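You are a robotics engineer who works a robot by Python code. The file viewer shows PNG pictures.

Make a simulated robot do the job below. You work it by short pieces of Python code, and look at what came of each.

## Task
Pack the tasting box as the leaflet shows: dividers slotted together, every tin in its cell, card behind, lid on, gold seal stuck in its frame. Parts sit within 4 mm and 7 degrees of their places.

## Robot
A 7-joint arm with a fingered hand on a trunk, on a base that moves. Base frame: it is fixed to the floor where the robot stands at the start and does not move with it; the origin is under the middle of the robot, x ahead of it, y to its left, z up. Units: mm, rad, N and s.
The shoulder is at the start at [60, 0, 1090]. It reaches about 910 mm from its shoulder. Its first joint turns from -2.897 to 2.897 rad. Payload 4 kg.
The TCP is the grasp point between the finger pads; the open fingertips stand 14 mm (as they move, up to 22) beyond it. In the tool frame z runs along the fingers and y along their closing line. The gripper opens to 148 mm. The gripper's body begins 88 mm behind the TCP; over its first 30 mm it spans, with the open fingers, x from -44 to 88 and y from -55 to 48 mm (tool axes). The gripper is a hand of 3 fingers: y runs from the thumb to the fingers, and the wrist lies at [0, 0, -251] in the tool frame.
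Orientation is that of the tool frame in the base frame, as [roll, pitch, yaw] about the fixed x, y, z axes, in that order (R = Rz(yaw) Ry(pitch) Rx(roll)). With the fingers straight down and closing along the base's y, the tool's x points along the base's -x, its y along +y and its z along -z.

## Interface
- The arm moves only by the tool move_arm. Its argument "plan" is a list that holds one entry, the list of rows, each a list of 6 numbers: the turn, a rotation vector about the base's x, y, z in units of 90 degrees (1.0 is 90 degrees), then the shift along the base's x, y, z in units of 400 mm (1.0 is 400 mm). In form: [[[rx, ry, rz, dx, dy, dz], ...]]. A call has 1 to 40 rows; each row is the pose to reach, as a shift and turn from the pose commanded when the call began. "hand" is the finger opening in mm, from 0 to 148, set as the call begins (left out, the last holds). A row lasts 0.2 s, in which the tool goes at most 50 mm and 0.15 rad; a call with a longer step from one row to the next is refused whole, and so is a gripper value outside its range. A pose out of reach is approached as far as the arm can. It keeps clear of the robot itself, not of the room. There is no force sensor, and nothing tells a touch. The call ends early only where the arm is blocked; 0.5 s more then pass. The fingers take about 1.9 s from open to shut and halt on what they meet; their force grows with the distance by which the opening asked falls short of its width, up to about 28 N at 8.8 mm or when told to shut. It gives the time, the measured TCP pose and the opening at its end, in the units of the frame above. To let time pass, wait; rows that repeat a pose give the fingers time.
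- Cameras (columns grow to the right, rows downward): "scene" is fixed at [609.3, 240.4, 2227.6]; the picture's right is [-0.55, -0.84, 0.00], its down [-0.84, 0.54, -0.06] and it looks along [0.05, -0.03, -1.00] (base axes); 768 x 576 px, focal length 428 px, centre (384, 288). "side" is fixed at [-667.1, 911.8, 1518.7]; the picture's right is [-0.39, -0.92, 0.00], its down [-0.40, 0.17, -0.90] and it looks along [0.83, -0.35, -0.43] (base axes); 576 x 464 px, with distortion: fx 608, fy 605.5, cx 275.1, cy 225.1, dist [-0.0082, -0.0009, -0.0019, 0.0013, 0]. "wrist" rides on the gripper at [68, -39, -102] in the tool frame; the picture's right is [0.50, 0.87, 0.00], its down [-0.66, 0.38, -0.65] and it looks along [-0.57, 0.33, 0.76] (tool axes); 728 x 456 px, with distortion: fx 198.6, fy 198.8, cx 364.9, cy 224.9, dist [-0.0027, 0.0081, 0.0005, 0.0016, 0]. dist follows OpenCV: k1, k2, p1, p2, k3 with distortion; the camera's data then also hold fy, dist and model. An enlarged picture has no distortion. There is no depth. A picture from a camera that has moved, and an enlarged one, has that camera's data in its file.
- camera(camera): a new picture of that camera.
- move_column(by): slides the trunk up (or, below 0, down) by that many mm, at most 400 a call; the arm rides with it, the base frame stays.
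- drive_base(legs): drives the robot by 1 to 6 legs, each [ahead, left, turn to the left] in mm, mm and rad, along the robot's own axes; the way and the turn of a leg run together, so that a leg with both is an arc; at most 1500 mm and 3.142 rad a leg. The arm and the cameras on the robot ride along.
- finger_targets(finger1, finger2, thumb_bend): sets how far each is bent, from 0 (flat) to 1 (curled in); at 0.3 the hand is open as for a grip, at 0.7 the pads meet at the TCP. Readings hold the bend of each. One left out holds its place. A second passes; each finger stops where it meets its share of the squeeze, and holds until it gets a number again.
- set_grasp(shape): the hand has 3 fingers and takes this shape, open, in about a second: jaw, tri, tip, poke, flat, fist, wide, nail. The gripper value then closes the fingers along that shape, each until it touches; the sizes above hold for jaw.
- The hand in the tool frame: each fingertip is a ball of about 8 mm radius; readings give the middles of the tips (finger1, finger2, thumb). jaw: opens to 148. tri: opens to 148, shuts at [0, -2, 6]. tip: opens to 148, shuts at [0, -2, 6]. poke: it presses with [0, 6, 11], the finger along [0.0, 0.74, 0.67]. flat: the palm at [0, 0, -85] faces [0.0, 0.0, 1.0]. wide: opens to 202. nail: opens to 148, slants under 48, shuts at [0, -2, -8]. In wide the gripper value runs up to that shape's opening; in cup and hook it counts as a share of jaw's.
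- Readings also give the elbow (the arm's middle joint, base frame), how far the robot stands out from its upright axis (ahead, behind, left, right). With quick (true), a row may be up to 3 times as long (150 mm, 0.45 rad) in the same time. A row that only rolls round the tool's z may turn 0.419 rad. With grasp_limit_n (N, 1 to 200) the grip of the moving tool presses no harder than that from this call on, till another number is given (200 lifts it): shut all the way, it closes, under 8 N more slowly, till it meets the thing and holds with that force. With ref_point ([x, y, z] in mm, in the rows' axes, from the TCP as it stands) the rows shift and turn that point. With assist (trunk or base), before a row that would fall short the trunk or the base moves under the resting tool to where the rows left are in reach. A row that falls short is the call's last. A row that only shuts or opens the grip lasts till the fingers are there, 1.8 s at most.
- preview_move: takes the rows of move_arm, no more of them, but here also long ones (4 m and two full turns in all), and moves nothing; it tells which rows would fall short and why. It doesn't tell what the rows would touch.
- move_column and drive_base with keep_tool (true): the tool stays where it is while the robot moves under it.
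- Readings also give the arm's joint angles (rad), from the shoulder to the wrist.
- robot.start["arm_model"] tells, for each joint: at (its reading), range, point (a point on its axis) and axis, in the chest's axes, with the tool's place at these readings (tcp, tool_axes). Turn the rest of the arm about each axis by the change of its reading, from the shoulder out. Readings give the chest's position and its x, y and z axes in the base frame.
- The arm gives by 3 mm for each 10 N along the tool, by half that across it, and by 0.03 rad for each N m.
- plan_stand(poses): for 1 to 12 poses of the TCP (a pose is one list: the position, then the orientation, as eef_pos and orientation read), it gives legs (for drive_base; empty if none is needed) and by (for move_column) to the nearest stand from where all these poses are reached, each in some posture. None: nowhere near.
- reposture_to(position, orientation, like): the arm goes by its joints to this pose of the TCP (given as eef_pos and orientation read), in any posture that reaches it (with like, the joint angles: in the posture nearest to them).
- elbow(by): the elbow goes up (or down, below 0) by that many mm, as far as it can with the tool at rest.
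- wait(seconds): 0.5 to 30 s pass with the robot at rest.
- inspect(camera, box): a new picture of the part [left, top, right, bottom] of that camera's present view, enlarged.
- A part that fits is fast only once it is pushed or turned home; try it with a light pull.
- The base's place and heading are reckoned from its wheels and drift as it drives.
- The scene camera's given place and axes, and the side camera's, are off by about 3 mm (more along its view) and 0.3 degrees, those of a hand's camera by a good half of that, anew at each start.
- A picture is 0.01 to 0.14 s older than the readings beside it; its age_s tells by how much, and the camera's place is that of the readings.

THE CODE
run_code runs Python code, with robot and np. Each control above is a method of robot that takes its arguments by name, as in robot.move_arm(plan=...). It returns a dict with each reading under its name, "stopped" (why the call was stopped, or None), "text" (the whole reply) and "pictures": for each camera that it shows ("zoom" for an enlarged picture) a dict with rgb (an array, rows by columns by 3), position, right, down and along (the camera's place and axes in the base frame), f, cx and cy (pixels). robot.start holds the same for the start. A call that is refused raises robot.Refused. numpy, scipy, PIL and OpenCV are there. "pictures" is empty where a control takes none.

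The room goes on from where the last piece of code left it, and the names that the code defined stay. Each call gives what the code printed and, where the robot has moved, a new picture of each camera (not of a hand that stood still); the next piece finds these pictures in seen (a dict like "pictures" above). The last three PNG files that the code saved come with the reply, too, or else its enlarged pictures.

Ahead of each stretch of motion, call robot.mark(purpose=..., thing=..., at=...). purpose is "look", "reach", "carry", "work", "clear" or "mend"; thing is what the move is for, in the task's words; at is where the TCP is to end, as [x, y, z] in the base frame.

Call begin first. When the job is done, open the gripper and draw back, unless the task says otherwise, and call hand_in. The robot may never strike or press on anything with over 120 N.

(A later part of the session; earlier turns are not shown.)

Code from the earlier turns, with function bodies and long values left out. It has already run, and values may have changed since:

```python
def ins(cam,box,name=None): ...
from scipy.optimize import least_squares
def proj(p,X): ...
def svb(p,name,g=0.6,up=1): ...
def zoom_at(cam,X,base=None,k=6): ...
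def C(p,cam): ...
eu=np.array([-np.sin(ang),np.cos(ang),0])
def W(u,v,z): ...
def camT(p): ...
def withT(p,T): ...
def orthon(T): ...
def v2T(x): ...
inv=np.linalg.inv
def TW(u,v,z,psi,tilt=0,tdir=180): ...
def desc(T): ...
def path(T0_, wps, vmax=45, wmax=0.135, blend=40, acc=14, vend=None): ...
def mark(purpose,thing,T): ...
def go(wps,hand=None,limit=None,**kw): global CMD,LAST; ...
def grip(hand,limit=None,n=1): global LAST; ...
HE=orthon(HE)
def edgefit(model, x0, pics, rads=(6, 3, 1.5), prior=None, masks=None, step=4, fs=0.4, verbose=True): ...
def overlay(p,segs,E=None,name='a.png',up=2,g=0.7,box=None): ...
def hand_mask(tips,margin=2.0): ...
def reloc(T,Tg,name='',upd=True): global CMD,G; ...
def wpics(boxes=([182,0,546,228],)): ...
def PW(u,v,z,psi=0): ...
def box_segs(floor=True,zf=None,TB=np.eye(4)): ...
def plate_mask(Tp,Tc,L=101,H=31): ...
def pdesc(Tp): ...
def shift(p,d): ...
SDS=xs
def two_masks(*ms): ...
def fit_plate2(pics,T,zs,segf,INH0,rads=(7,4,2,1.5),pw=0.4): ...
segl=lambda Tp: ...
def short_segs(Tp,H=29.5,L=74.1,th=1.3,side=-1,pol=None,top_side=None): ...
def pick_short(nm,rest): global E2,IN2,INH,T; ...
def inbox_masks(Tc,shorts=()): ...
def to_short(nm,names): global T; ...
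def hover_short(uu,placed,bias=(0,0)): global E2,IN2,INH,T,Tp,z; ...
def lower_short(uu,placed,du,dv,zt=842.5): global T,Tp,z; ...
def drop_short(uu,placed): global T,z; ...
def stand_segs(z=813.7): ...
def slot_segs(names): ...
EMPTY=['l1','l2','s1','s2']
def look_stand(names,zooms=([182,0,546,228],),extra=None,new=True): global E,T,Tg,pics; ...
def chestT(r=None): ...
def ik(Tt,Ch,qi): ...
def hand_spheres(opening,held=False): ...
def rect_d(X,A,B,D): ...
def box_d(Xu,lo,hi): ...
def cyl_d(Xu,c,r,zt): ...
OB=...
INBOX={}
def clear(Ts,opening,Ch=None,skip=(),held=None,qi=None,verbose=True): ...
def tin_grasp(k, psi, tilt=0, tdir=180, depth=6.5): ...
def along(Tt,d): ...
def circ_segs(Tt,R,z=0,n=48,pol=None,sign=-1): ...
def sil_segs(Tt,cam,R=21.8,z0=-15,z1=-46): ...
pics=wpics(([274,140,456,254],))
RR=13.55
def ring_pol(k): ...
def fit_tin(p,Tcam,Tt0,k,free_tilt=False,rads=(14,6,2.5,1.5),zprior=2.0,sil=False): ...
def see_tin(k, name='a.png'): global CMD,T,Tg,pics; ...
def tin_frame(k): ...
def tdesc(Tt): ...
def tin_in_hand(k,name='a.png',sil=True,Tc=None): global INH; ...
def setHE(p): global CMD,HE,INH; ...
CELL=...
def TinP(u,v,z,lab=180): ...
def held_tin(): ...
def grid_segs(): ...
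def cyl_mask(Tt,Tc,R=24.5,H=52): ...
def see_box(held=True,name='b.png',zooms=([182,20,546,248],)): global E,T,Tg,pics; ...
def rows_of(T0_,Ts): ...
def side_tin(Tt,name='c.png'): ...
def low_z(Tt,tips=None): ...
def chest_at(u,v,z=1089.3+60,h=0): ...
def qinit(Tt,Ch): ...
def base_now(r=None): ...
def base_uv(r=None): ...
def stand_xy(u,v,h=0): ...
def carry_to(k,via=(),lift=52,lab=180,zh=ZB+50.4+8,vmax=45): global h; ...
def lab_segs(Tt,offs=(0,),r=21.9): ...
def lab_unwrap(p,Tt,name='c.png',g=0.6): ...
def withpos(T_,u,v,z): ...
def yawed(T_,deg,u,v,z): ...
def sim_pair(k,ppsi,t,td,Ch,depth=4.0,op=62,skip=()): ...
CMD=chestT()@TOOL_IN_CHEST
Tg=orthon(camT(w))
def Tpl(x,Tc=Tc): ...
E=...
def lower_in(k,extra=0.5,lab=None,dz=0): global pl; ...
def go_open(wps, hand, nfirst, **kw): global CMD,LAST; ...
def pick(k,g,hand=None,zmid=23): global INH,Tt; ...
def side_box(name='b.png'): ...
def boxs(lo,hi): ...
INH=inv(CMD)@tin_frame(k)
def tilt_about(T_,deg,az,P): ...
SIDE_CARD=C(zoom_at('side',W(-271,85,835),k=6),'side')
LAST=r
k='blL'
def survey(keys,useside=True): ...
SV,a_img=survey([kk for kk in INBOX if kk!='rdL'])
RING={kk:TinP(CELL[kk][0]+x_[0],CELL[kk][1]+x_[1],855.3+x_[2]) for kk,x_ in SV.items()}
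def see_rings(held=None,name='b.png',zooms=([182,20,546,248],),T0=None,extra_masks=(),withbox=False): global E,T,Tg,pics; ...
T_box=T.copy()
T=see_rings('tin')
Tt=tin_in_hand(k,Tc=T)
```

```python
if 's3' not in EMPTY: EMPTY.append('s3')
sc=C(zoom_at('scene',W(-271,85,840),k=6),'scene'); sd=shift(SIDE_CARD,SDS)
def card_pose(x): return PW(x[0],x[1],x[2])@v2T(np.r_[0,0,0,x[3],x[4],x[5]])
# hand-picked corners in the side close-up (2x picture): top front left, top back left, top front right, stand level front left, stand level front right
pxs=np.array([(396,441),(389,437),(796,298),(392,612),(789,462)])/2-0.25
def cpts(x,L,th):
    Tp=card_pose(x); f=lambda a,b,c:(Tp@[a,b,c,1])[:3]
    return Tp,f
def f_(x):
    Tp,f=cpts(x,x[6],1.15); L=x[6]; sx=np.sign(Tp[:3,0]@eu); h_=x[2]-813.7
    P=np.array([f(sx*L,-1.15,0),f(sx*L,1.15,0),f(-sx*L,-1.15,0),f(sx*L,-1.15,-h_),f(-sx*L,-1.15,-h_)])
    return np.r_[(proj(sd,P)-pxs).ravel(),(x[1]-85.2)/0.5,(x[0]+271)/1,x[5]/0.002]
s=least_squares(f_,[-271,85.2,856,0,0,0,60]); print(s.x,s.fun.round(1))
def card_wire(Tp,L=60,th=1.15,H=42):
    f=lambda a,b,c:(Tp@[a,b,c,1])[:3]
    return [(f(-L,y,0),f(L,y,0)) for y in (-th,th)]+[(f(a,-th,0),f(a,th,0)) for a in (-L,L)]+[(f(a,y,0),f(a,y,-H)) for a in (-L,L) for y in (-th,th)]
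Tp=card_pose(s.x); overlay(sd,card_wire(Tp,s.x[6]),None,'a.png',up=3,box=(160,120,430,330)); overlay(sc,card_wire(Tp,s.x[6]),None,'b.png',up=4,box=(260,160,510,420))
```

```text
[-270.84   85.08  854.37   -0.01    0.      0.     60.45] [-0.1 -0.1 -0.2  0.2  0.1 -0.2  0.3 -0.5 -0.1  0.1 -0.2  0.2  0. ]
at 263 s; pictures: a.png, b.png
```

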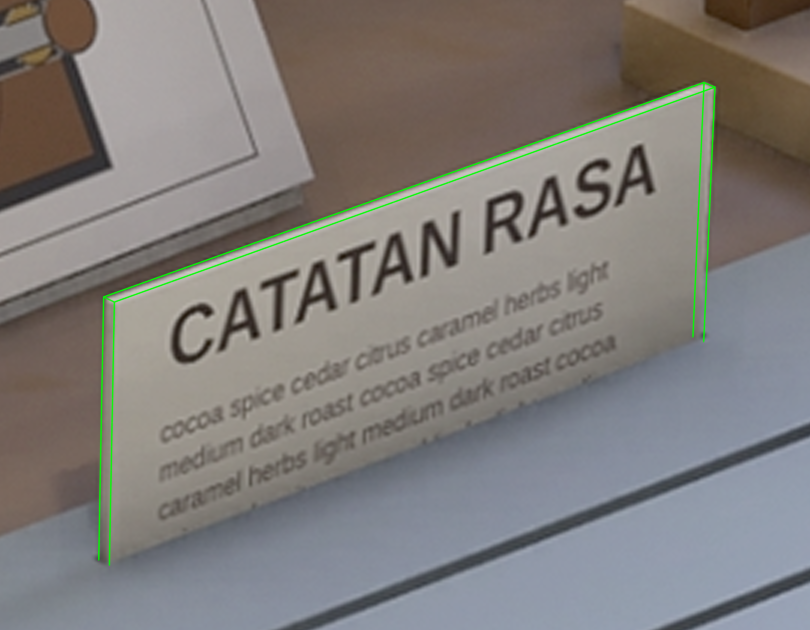

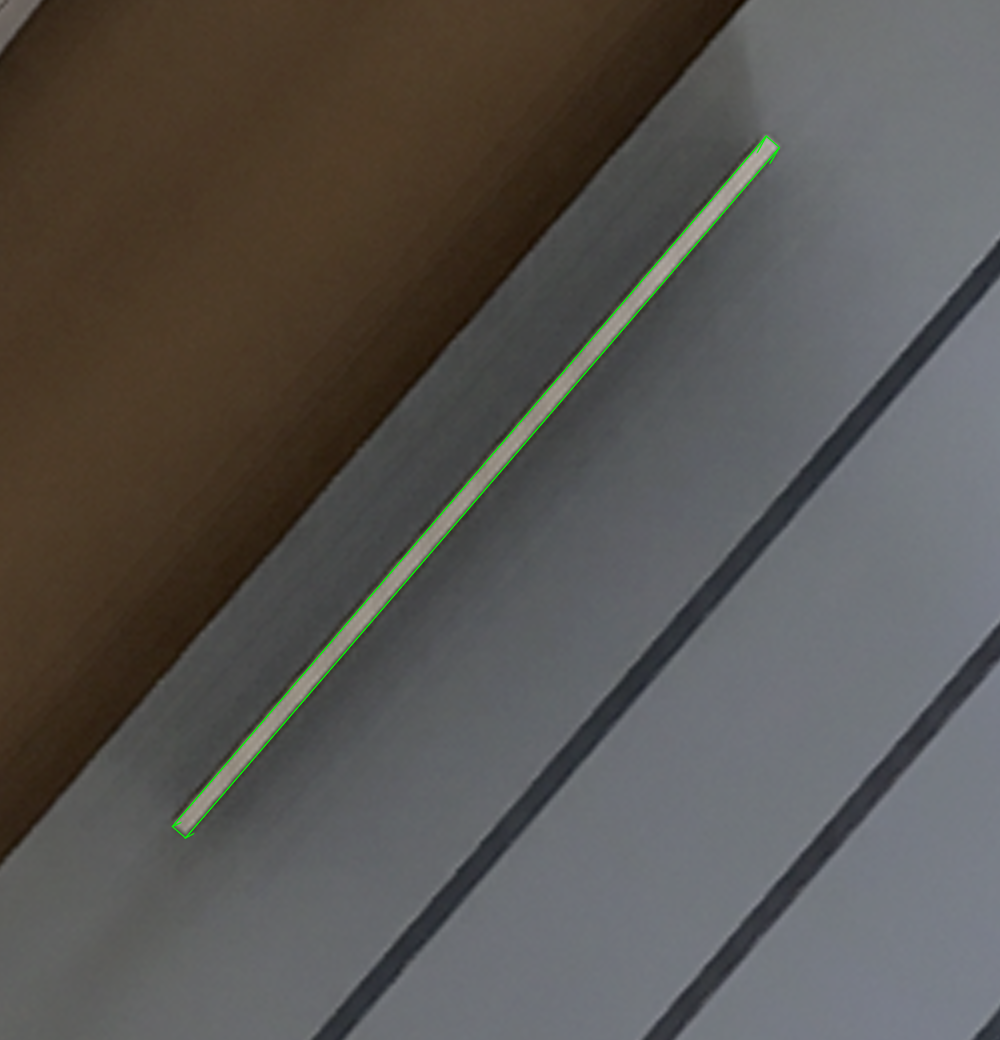

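```python
CARD=PW(-270.85,85.1,855.0)
up=CMD.copy(); up[2,3]+=30
mark('clear','blue light tin',up); grip(51)
go([(up,18)])
g=TW(-270.85,85.1+2.6,855.5,0); h=along(g,-30)
wps=[TW(-170,10,915,-70),TW(-266,84,898,-4),(h,16)]; bl=[50,10]
Ts=path(CMD,wps,blend=bl); clear(Ts+[g],22); print(len(Ts))
mark('reach','card',g)
go(wps,blend=bl,hand=22)
cm=lambda Tc:plate_mask(CARD,Tc,L=63,H=45)
T=look_stand([],extra=cm(CMD@HE))
overlay(withT(pics[0],T),stand_segs()+slot_segs(EMPTY)+card_wire(CARD,60.45,H=41.3),E[0],'a.png',up=2)
overlay(withT(pics[1],T),card_wire(CARD,60.45,H=41.3),E[1],'b.png',up=2)
SV2,a_img=survey(['rdL','blL'],useside=False); svb(a_img,'c.png',0.6,1)
```

```text
t 264.3 read [ -77.9   -52.91  855.18 -134.86    1.13  171.06] cmd [ -75.89  -52.31  854.74 -135.05    1.01] open 50.9 tips [[29.2, 16.4, 5.4], [-28.1, 15.7, 5.6], [-0.4, -33.3, 4.9]] q [-0.04, 0.559, -0.305, 2.45, 0.881, 0.209, 1.258] stop None
t 265.3 read [ -76.99  -51.23  887.68 -135.14    1.05  170.08] cmd [ -75.89  -52.31  884.74 -135.05    1.01] open 52.3 tips [[29.2, 16.4, 5.4], [-30.1, 16.2, 6.3], [-0.4, -33.3, 4.9]] q [-0.208, 0.476, -0.489, 2.456, 0.756, 0.323, 1.391] stop None
ik err 0.0 q4 min 1.64 q7 -0.56 1.92 [((-1.3, 21, 14), 'card'), ((12.3, 0, 29), 'blL'), ((17.5, 1, 44), 'blM'), ((19.6, 0, 44), 'rdL'), ((28.7, 0, 44), 'rdM')]
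21
t 270.0 read [-271.89   87.52  888.38   -0.04    0.52  -19.29] cmd [-270.85   87.7   885.5    -0.      0.  ] open 21.7 tips [[16.1, 9.2, 5.4], [-15.8, 8.9, 6.1], [-0.4, -19.0, 5.2]] q [0.534, 0.794, -0.024, 1.635, 0.019, 0.721, -0.574] stop None
edgefit n [346] med 0.307
edgefit n [351, 260] med 0.33
tool [-273.99   88.    887.97   -0.13    0.8   -47.4 ] minus cmd [-3.14  0.3   2.47 -0.13]
rdL [1.63 0.52 0.  ] [96] 0.09
blL [-0.09  0.1   0.  ] [96] 0.07
at 270 s; pictures: scene, wrist, side, a.png, b.png, c.png
```

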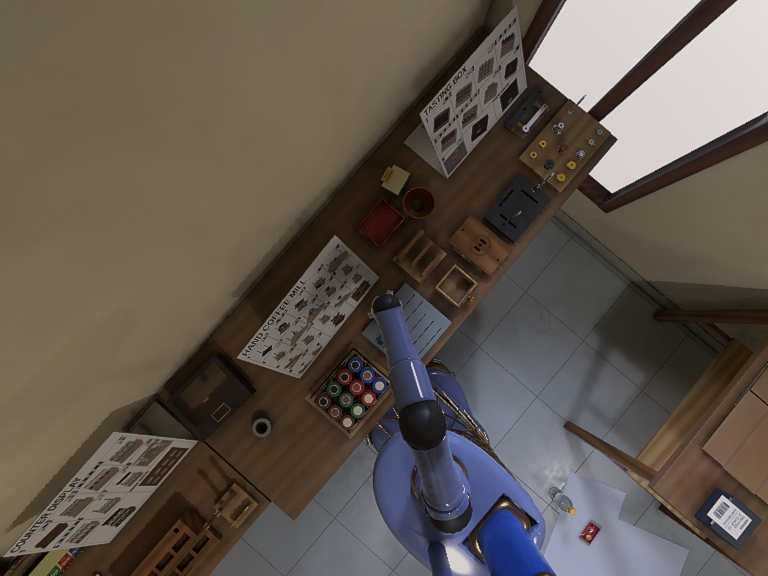

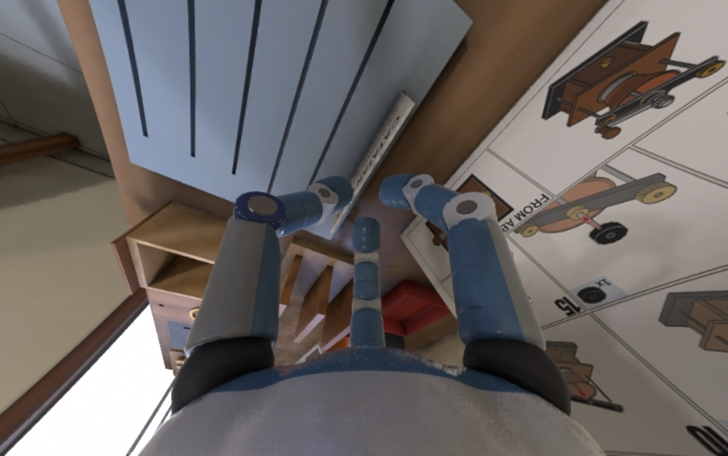

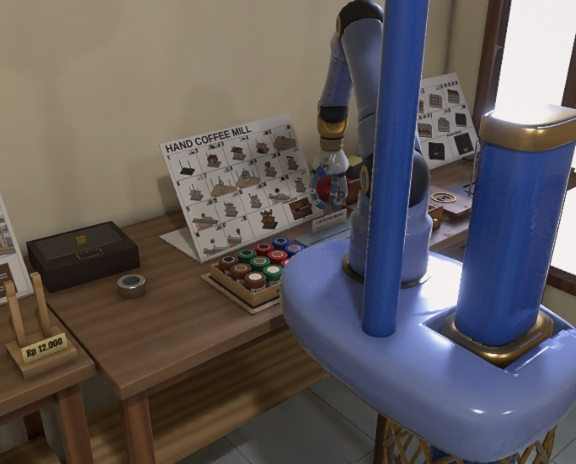

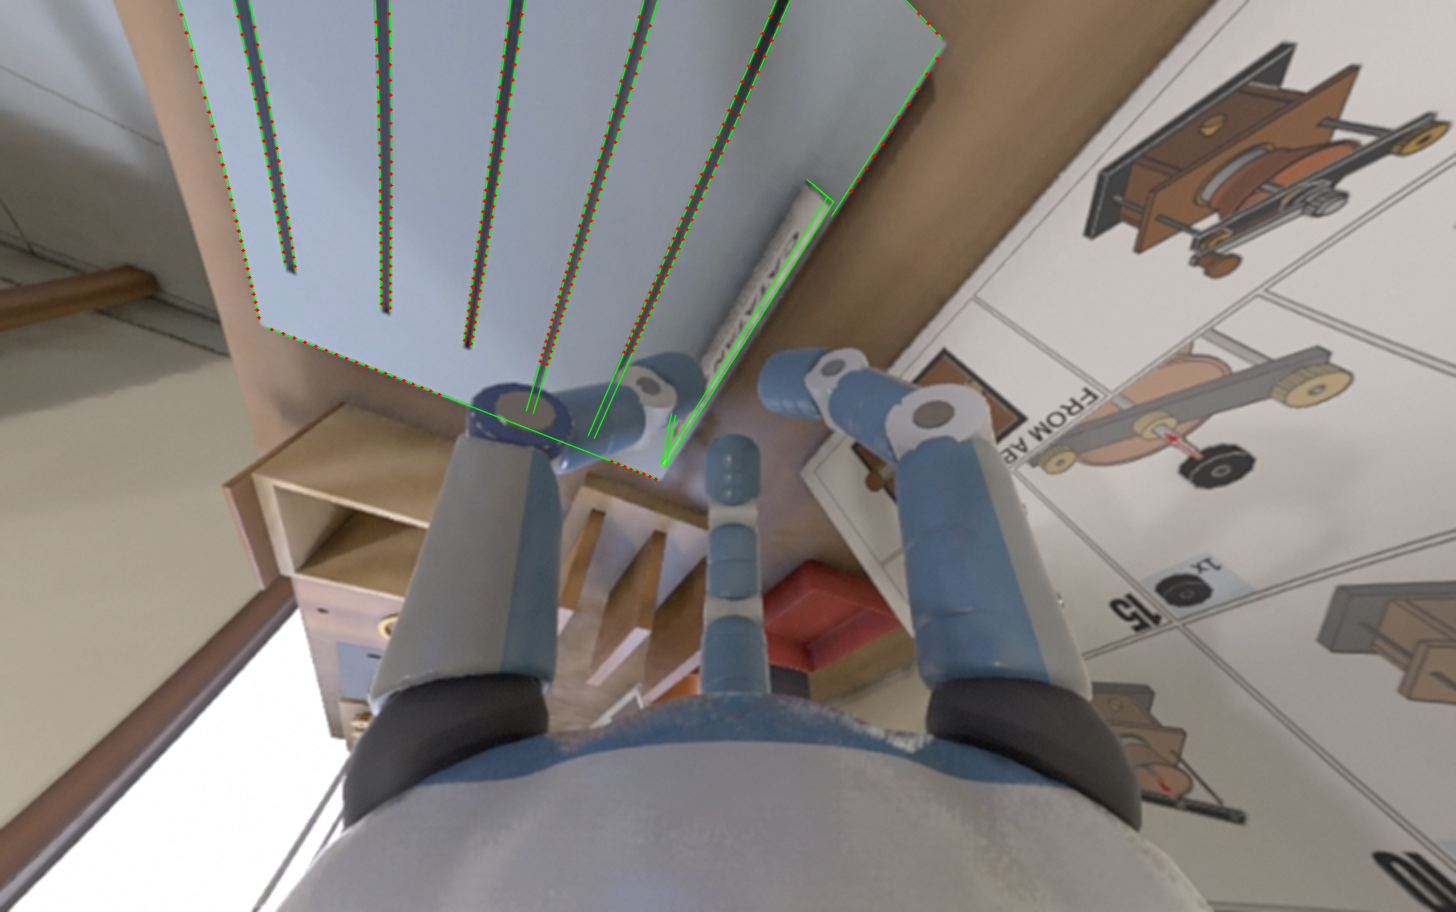

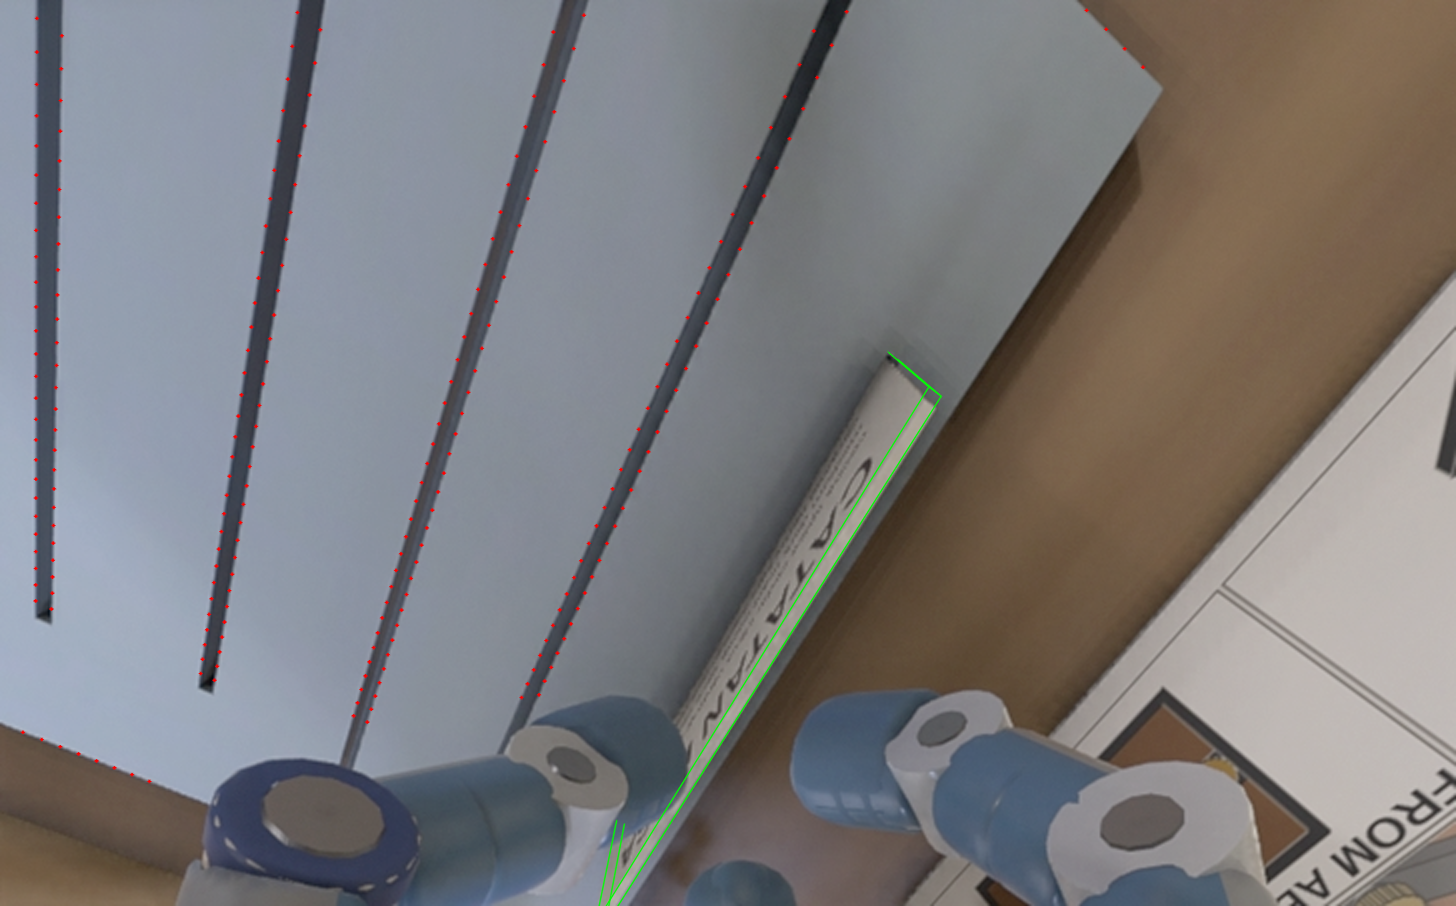

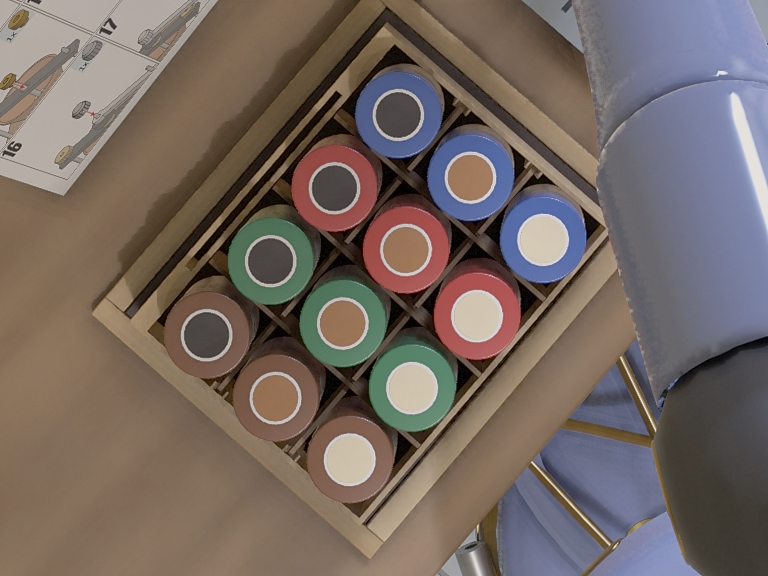

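```python
import inspect as _i
print(desc(CMD)); print(desc(T)); print(desc(Tg))
```

```text
sv (p, name)
ins (cam, box, name=None)
camR (p)
Kmat (p)
ray (p, uv)
proj (p, X)
onz (p, uv, z)
tri (obs)
bright (p, g=0.6)
svb (p, name, g=0.6, up=1)
ortho (p, c, ex, ey, w, h, res, g=0.6)
zoom_at (cam, X, base=None, k=6)
crop (p, X, r=60, up=2, g=0.6)
ringfit (p, uv, z=850, R=13.0, n=72, it=2, span=2.5)
adj (p, x)
res (x)
C (p, cam)
grid (im, res, step=10, col=(255, 255, 0), lab=True, lines=False)
W (u, v, z)
U (X)
cropb (p, box, up, name, g=0.6)
f1 (p)
f2 (p)
fk (q)
leg_to (cur, tgt)
pose_of (r)
camT (p)
withT (p, T)
orthon (T)
v2T (x)
T2v (T)
show (T)
profile (p, A, B, dirv, half, n=40, step=0.05, ch=None)
edges (p, A, B, dirv, half, ch=None, th=0.25, sg=3)
Rt (psi, tilt=0, tdir=180)
PT_ (X, R)
TW (u, v, z, psi, tilt=0, tdir=180)
desc (T)
path (T0_, wps, vmax=45, wmax=0.135, blend=40, acc=14, vend=None)
rows_of (T0_, Ts)
prev (wps, T0_=None, **kw)
mark (purpose, thing, T)
go (wps, hand=None, limit=None, **kw)
grip (hand, limit=None, n=1)
rep (r)
planar (Ttrue, Tgiven)
fimg (p, sg=0.7)
find_edges (p, img, segs, rad, step=4, mask=None, minG=2.0)
edgefit (model, x0, pics, rads=(6, 3, 1.5), prior=None, masks=None, step=4, fs=0.4, verbose=True)
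overlay (p, segs, E=None, name='a.png', up=2, g=0.7, box=None)
div_segs (nm, z=834.5, th=1.4)
stand_segs (z=813.7)
fing_axes (i)
disc (p, uv, i, w)
finger_pts (i, tip)
hand_mask (tips, margin=2.0)
locate (pics, segs, Tc, tips, rads=(6, 3, 1.5), sp=3, sr=0.01, extra=None)
end_segs (nm, z=834.5)
ball_outline (p, X, R)
draw_tips (p, Tt, tips, up=2, R=8, g=0.7)
reloc (T, Tg, name='', upd=True)
wpics (boxes=([182, 0, 546, 228],))
plate_segs (Tp, kind, H=29.0, L=99.2, th=1.3, side=1, pol=array([ 1.,  0., -1.]))
PW (u, v, z, psi=0)
m (X)
model (x)
pts_model (x)
tool_for (Tp)
box_segs (floor=True, zf=None, TB=array([[1., 0., 0., 0.],
       [0., 1., 0., 0.],
       [0., 0., 1., 0.],
       [0., 0., 0., 1.]]))
plate_mask (Tp, Tc, L=101, H=31)
pm (X)
mm (X)
fit_plate (pics, T, kind, side, INH0, rads=(4, 2, 1.5), H=29.5, L=99.2, pol=array([ 1.,  0., -1.]))
pdesc (Tp)
box_side_segs ()
shift (p, d)
look_box (extra=None, floor=True, zooms=([250, 10, 530, 186], [200, 150, 480, 326]), segs=None)
release_then (wps, hand, **kw)
look_stand (names, zooms=([182, 0, 546, 228],), extra=None, new=True)
inbox_long (v)
two_masks (*ms)
occl_hand (Tt, tips, cam, margin=2.0)
fit_plate2 (pics, T, zs, segf, INH0, rads=(7, 4, 2, 1.5), pw=0.4)
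segl (Tp)
short_segs (Tp, H=29.5, L=74.1, th=1.3, side=-1, pol=None, top_side=None)
pick_short (nm, rest)
inbox_masks (Tc, shorts=())
hover_short (uu, placed, bias=(0, 0))
to_short (nm, names)
lower_short (uu, placed, du, dv, zt=842.5)
drop_short (uu, placed)
slot_segs (names)
chestT (r=None)
ik (Tt, Ch, qi)
hand_spheres (opening, held=False)
rect_d (X, A, B, D)
box_d (Xu, lo, hi)
cyl_d (Xu, c, r, zt)
clear (Ts, opening, Ch=None, skip=(), held=None, qi=None, verbose=True)
tin_grasp (k, psi, tilt=0, tdir=180, depth=6.5)
along (Tt, d)
circ_segs (Tt, R, z=0, n=48, pol=None, sign=-1)
sil_segs (Tt, cam, R=21.8, z0=-15, z1=-46)
ring_pol (k)
fit_tin (p, Tcam, Tt0, k, free_tilt=False, rads=(14, 6, 2.5, 1.5), zprior=2.0, sil=False)
see_tin (k, name='a.png')
tin_frame (k)
tdesc (Tt)
tin_in_hand (k, name='a.png', sil=True, Tc=None)
setHE (p)
TinP (u, v, z, lab=180)
held_tin ()
grid_segs ()
cyl_mask (Tt, Tc, R=24.5, H=52)
see_box (held=True, name='b.png', zooms=([182, 20, 546, 248],))
side_tin (Tt, name='c.png')
low_z (Tt, tips=None)
chest_at (u, v, z=1149.3, h=0)
qinit (Tt, Ch)
base_now (r=None)
base_uv (r=None)
stand_xy (u, v, h=0)
carry_to (k, via=(), lift=52, lab=180, zh=893.3, vmax=45)
lower_in (k, extra=0.5, lab=None, dz=0)
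lab_segs (Tt, offs=(0,), r=21.9)
lab_unwrap (p, Tt, name='c.png', g=0.6)
withpos (T_, u, v, z)
yawed (T_, deg, u, v, z)
sim_pair (k, ppsi, t, td, Ch, depth=4.0, op=62, skip=())
Tpl (x, Tc=array([[   0.87,   -0.38,   -0.33,  647.69],
       [  -0.5 ,   -0.66,   -0.57,  -60.81],
       [   0.  ,    0.65,   -0.76, 1051.09],
       [   0.  ,    0.  ,    0.  ,    1.  ]]))
go_open (wps, hand, nfirst, **kw)
pick (k, g, hand=None, zmid=23)
side_box (name='b.png')
boxs (lo, hi)
tilt_about (T_, deg, az, P)
survey (keys, useside=True)
see_rings (held=None, name='b.png', zooms=([182, 20, 546, 248],), T0=None, extra_masks=(), withbox=False)
card_pose (x)
cpts (x, L, th)
f_ (x)
card_wire (Tp, L=60, th=1.15, H=42)
cm (Tc)
[-270.85   87.7   885.5    -0.      0.      0.  ]
[-208.46   51.02  991.    -60.07   40.11  119.65]
[-221.42   54.02  990.8   -61.68   40.49  117.77]
at 270 s; pictures: none, as the robot has not moved
```

```python
print(CARD); print(pdesc(CARD))
print(INH)
pw=robot.camera(camera='wrist')['pictures']['wrist']; svb(pw,'a.png',0.7,2)
```

```text
[[  0.28   0.96   0.   610.38]
 [ -0.96   0.28   0.   223.65]
 [  0.     0.     1.   855.  ]
 [  0.     0.     0.     1.  ]]
[-270.85   85.1   855.      0.      0.      0.  ]
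[[-0.71  0.71  0.01  0.4 ]
 [ 0.71  0.71 -0.02 -0.01]
 [-0.02 -0.   -1.    0.06]
 [ 0.    0.    0.    1.  ]]
at 270 s; pictures: a.png
```

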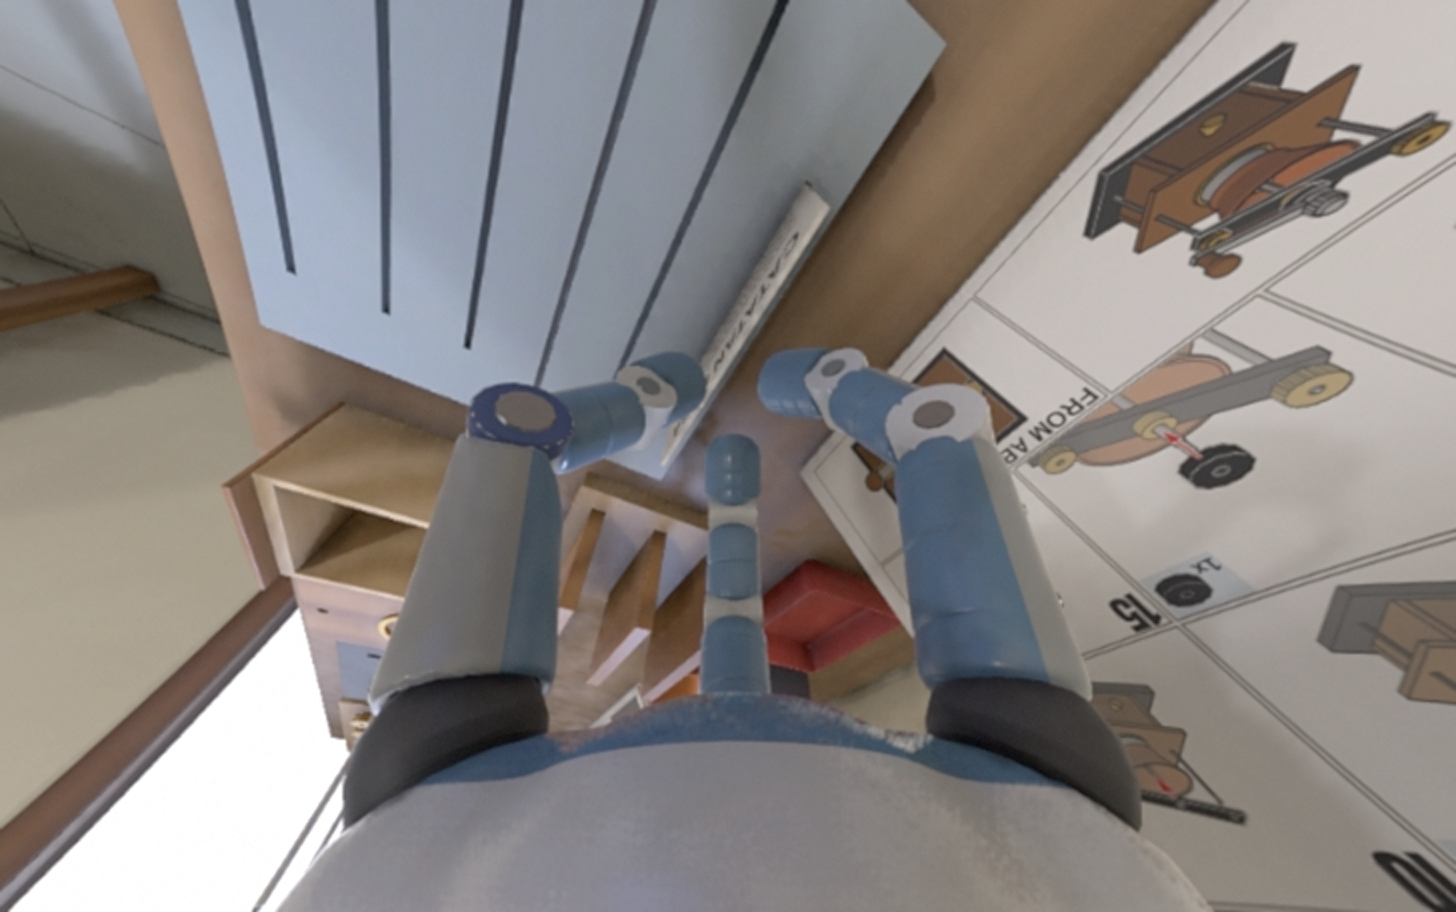

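```python
reloc(T,Tg,'over card')
g=TW(-271.1,87.7,855.5,0)
mark('reach','card',g)
r=go([(withpos(g,-271.1,87.7,868),25),(g,14)],blend=8)
T=look_stand([],extra=cm(CMD@HE))
overlay(withT(pics[1],T),card_wire(CARD,60.45)+stand_segs(),E[1],'a.png',up=2)
```

```text
vision [-273.99   88.    887.97   -0.13    0.8   -47.4 ] | minus cmd [-3.14  0.3   2.47 -0.13]
t 271.1 read [-274.92   87.98  854.     -0.1     0.72  106.56] cmd [-271.1   87.7  855.5    0.     0. ] open 21.7 tips [[16.1, 9.2, 5.4], [-15.8, 8.9, 6.1], [-0.4, -19.0, 5.2]] q [0.525, 0.853, -0.026, 1.653, 0.017, 0.627, -0.565] stop None
edgefit n [321] med 0.346
edgefit n [312, 175] med 0.354
tool [-271.05   87.29  854.03   -0.18    0.22  124.82] minus cmd [ 0.05 -0.41 -1.47 -0.18]
at 271 s; pictures: scene, wrist, side, a.png
```

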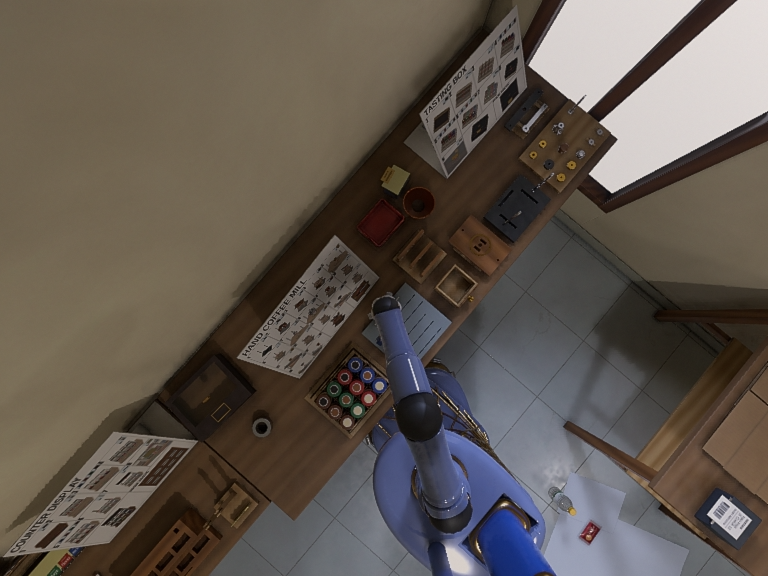

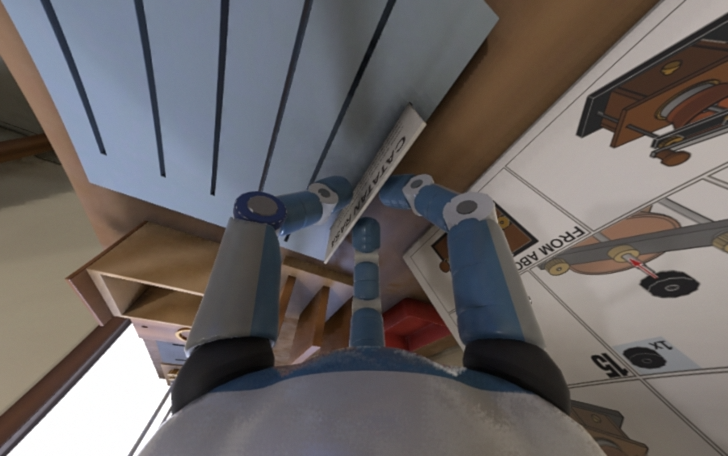

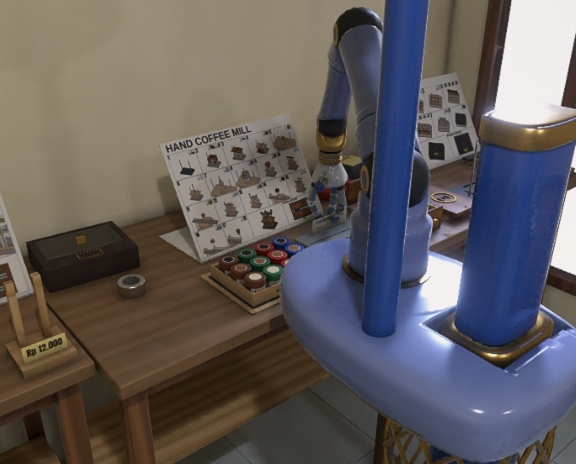

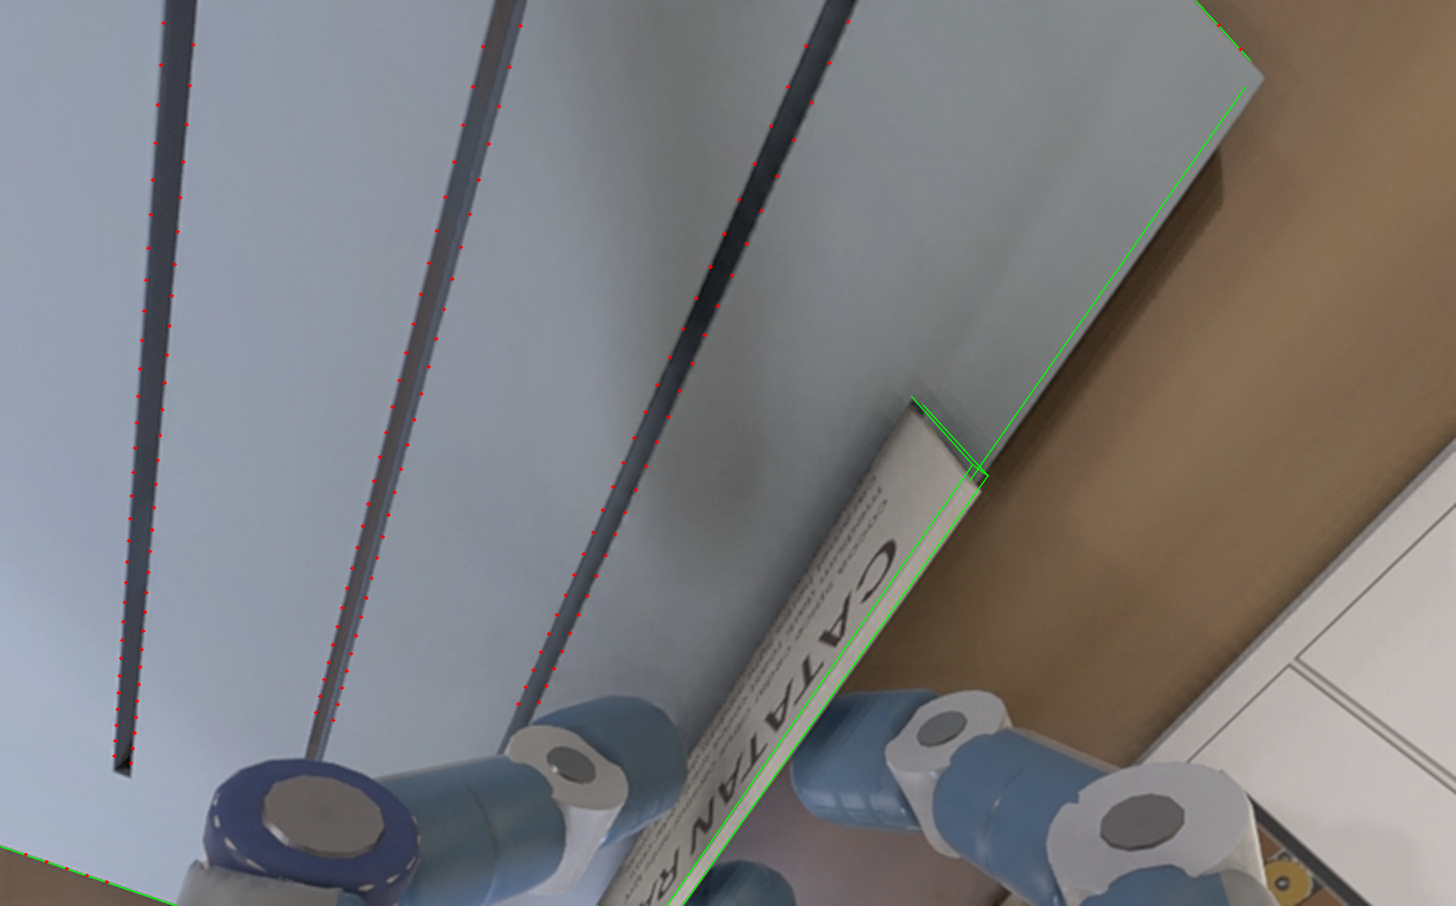

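```python
CMD=withpos(CMD,-271.05,87.3,854.0)
r=grip(0,limit=16)
T=look_stand([],extra=cm(CMD@HE))
z2=ins('wrist',[300,80,460,280])
overlay(withT(z2,T),card_wire(CARD,60.45),None,'a.png',up=2)
```

```text
t 272.4 read [-275.87   89.29  854.4    -0.1     0.72  106.56] cmd [-271.05   87.3   854.      0.      0.  ] open 0.5 tips [[6.2, 3.3, 5.1], [-7.0, 3.8, 6.1], [-0.2, -8.8, 6.3]] q [0.525, 0.852, -0.026, 1.655, 0.017, 0.628, -0.565] stop None
edgefit n [324] med 0.346
edgefit n [316, 180] med 0.34
tool [-270.96   87.48  854.64   -0.18    0.28  125.05] minus cmd [ 0.09  0.18  0.64 -0.18]
at 272 s; pictures: scene, wrist, side, a.png
```

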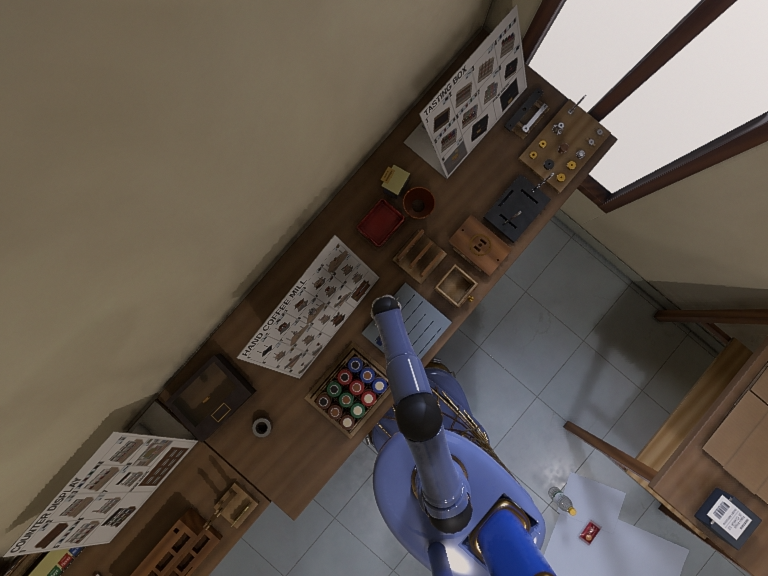

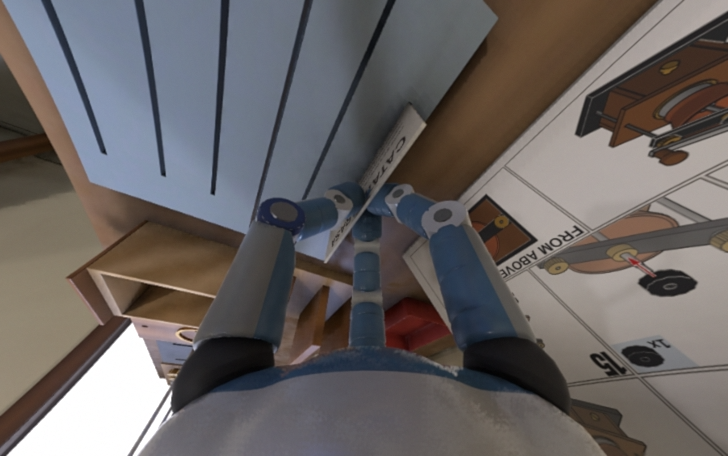

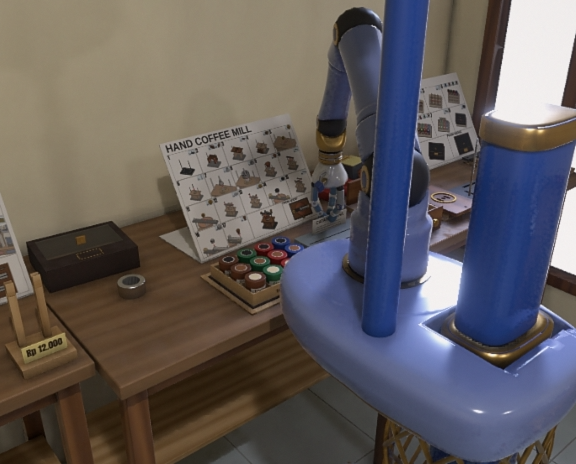

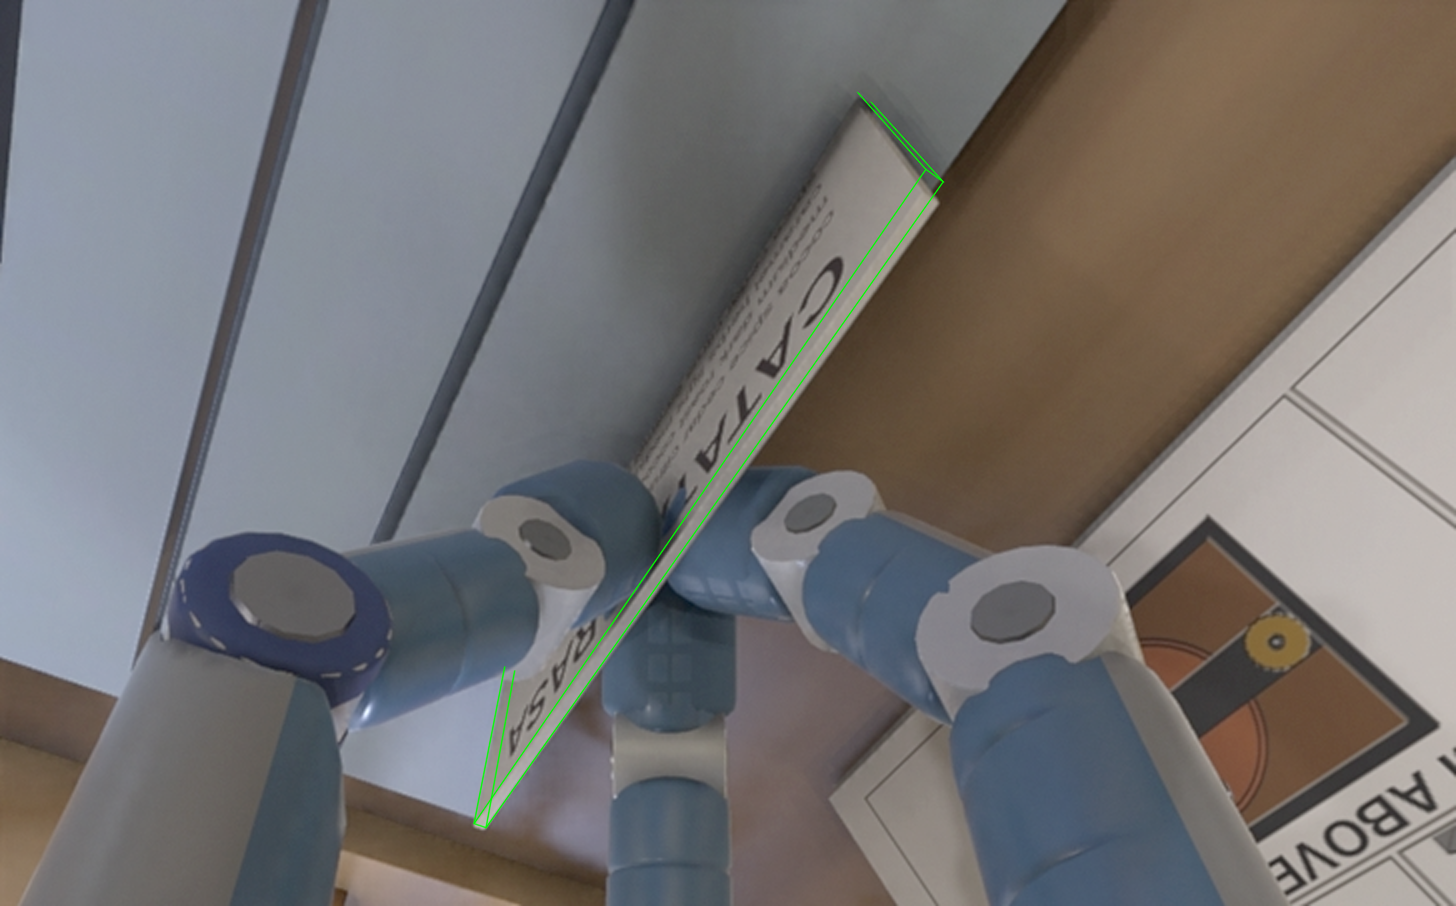

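```python
Tgrip=T@inv(HE); INH=inv(Tgrip)@withpos(CARD,-271.4,85.1,855)
del OB['card']
mark('carry','card',TW(0.25,82.6,864,0))
r=go([(withpos(CMD,-271.05,87.3,872),12),(withpos(CMD,-262,87.3,901),25)],blend=8)
T=look_stand([],extra=plate_mask(CMD@INH,CMD@HE,L=63,H=57))
z2=ins('wrist',[300,80,460,280]); z3=ins('wrist',[360,90,450,160])
Tp=T@inv(HE)@INH; print(pdesc(Tp))
overlay(withT(z2,T),card_wire(Tp,60,1.1,52),None,'a.png',up=2)
overlay(withT(z3,T),card_wire(Tp,60,1.1,52),None,'b.png',up=2)
zs=shift(C(zoom_at('side',Tp[:3,3],k=6),'side'),SDS); overlay(zs,card_wire(Tp,60,1.1,52),None,'c.png',up=2)
```

```text
t 273.6 read [-265.22   89.21  901.5    -0.1     0.74  110.84] cmd [-262.    87.3  901.     0.     0. ] open 1.1 tips [[5.0, 4.8, 5.3], [-6.4, 3.1, 5.2], [0.4, -8.2, 5.7]] q [0.508, 0.742, -0.028, 1.686, 0.016, 0.703, -0.548] stop None
edgefit n [383] med 0.329
edgefit n [387, 293] med 0.343
tool [-261.79   87.14  901.71   -0.13    0.35  129.11] minus cmd [ 0.21 -0.16  0.71 -0.13]
[-262.23   84.76  902.07    0.06   -0.04    0.04]
at 274 s; pictures: scene, wrist, side, a.png, b.png, c.png
```

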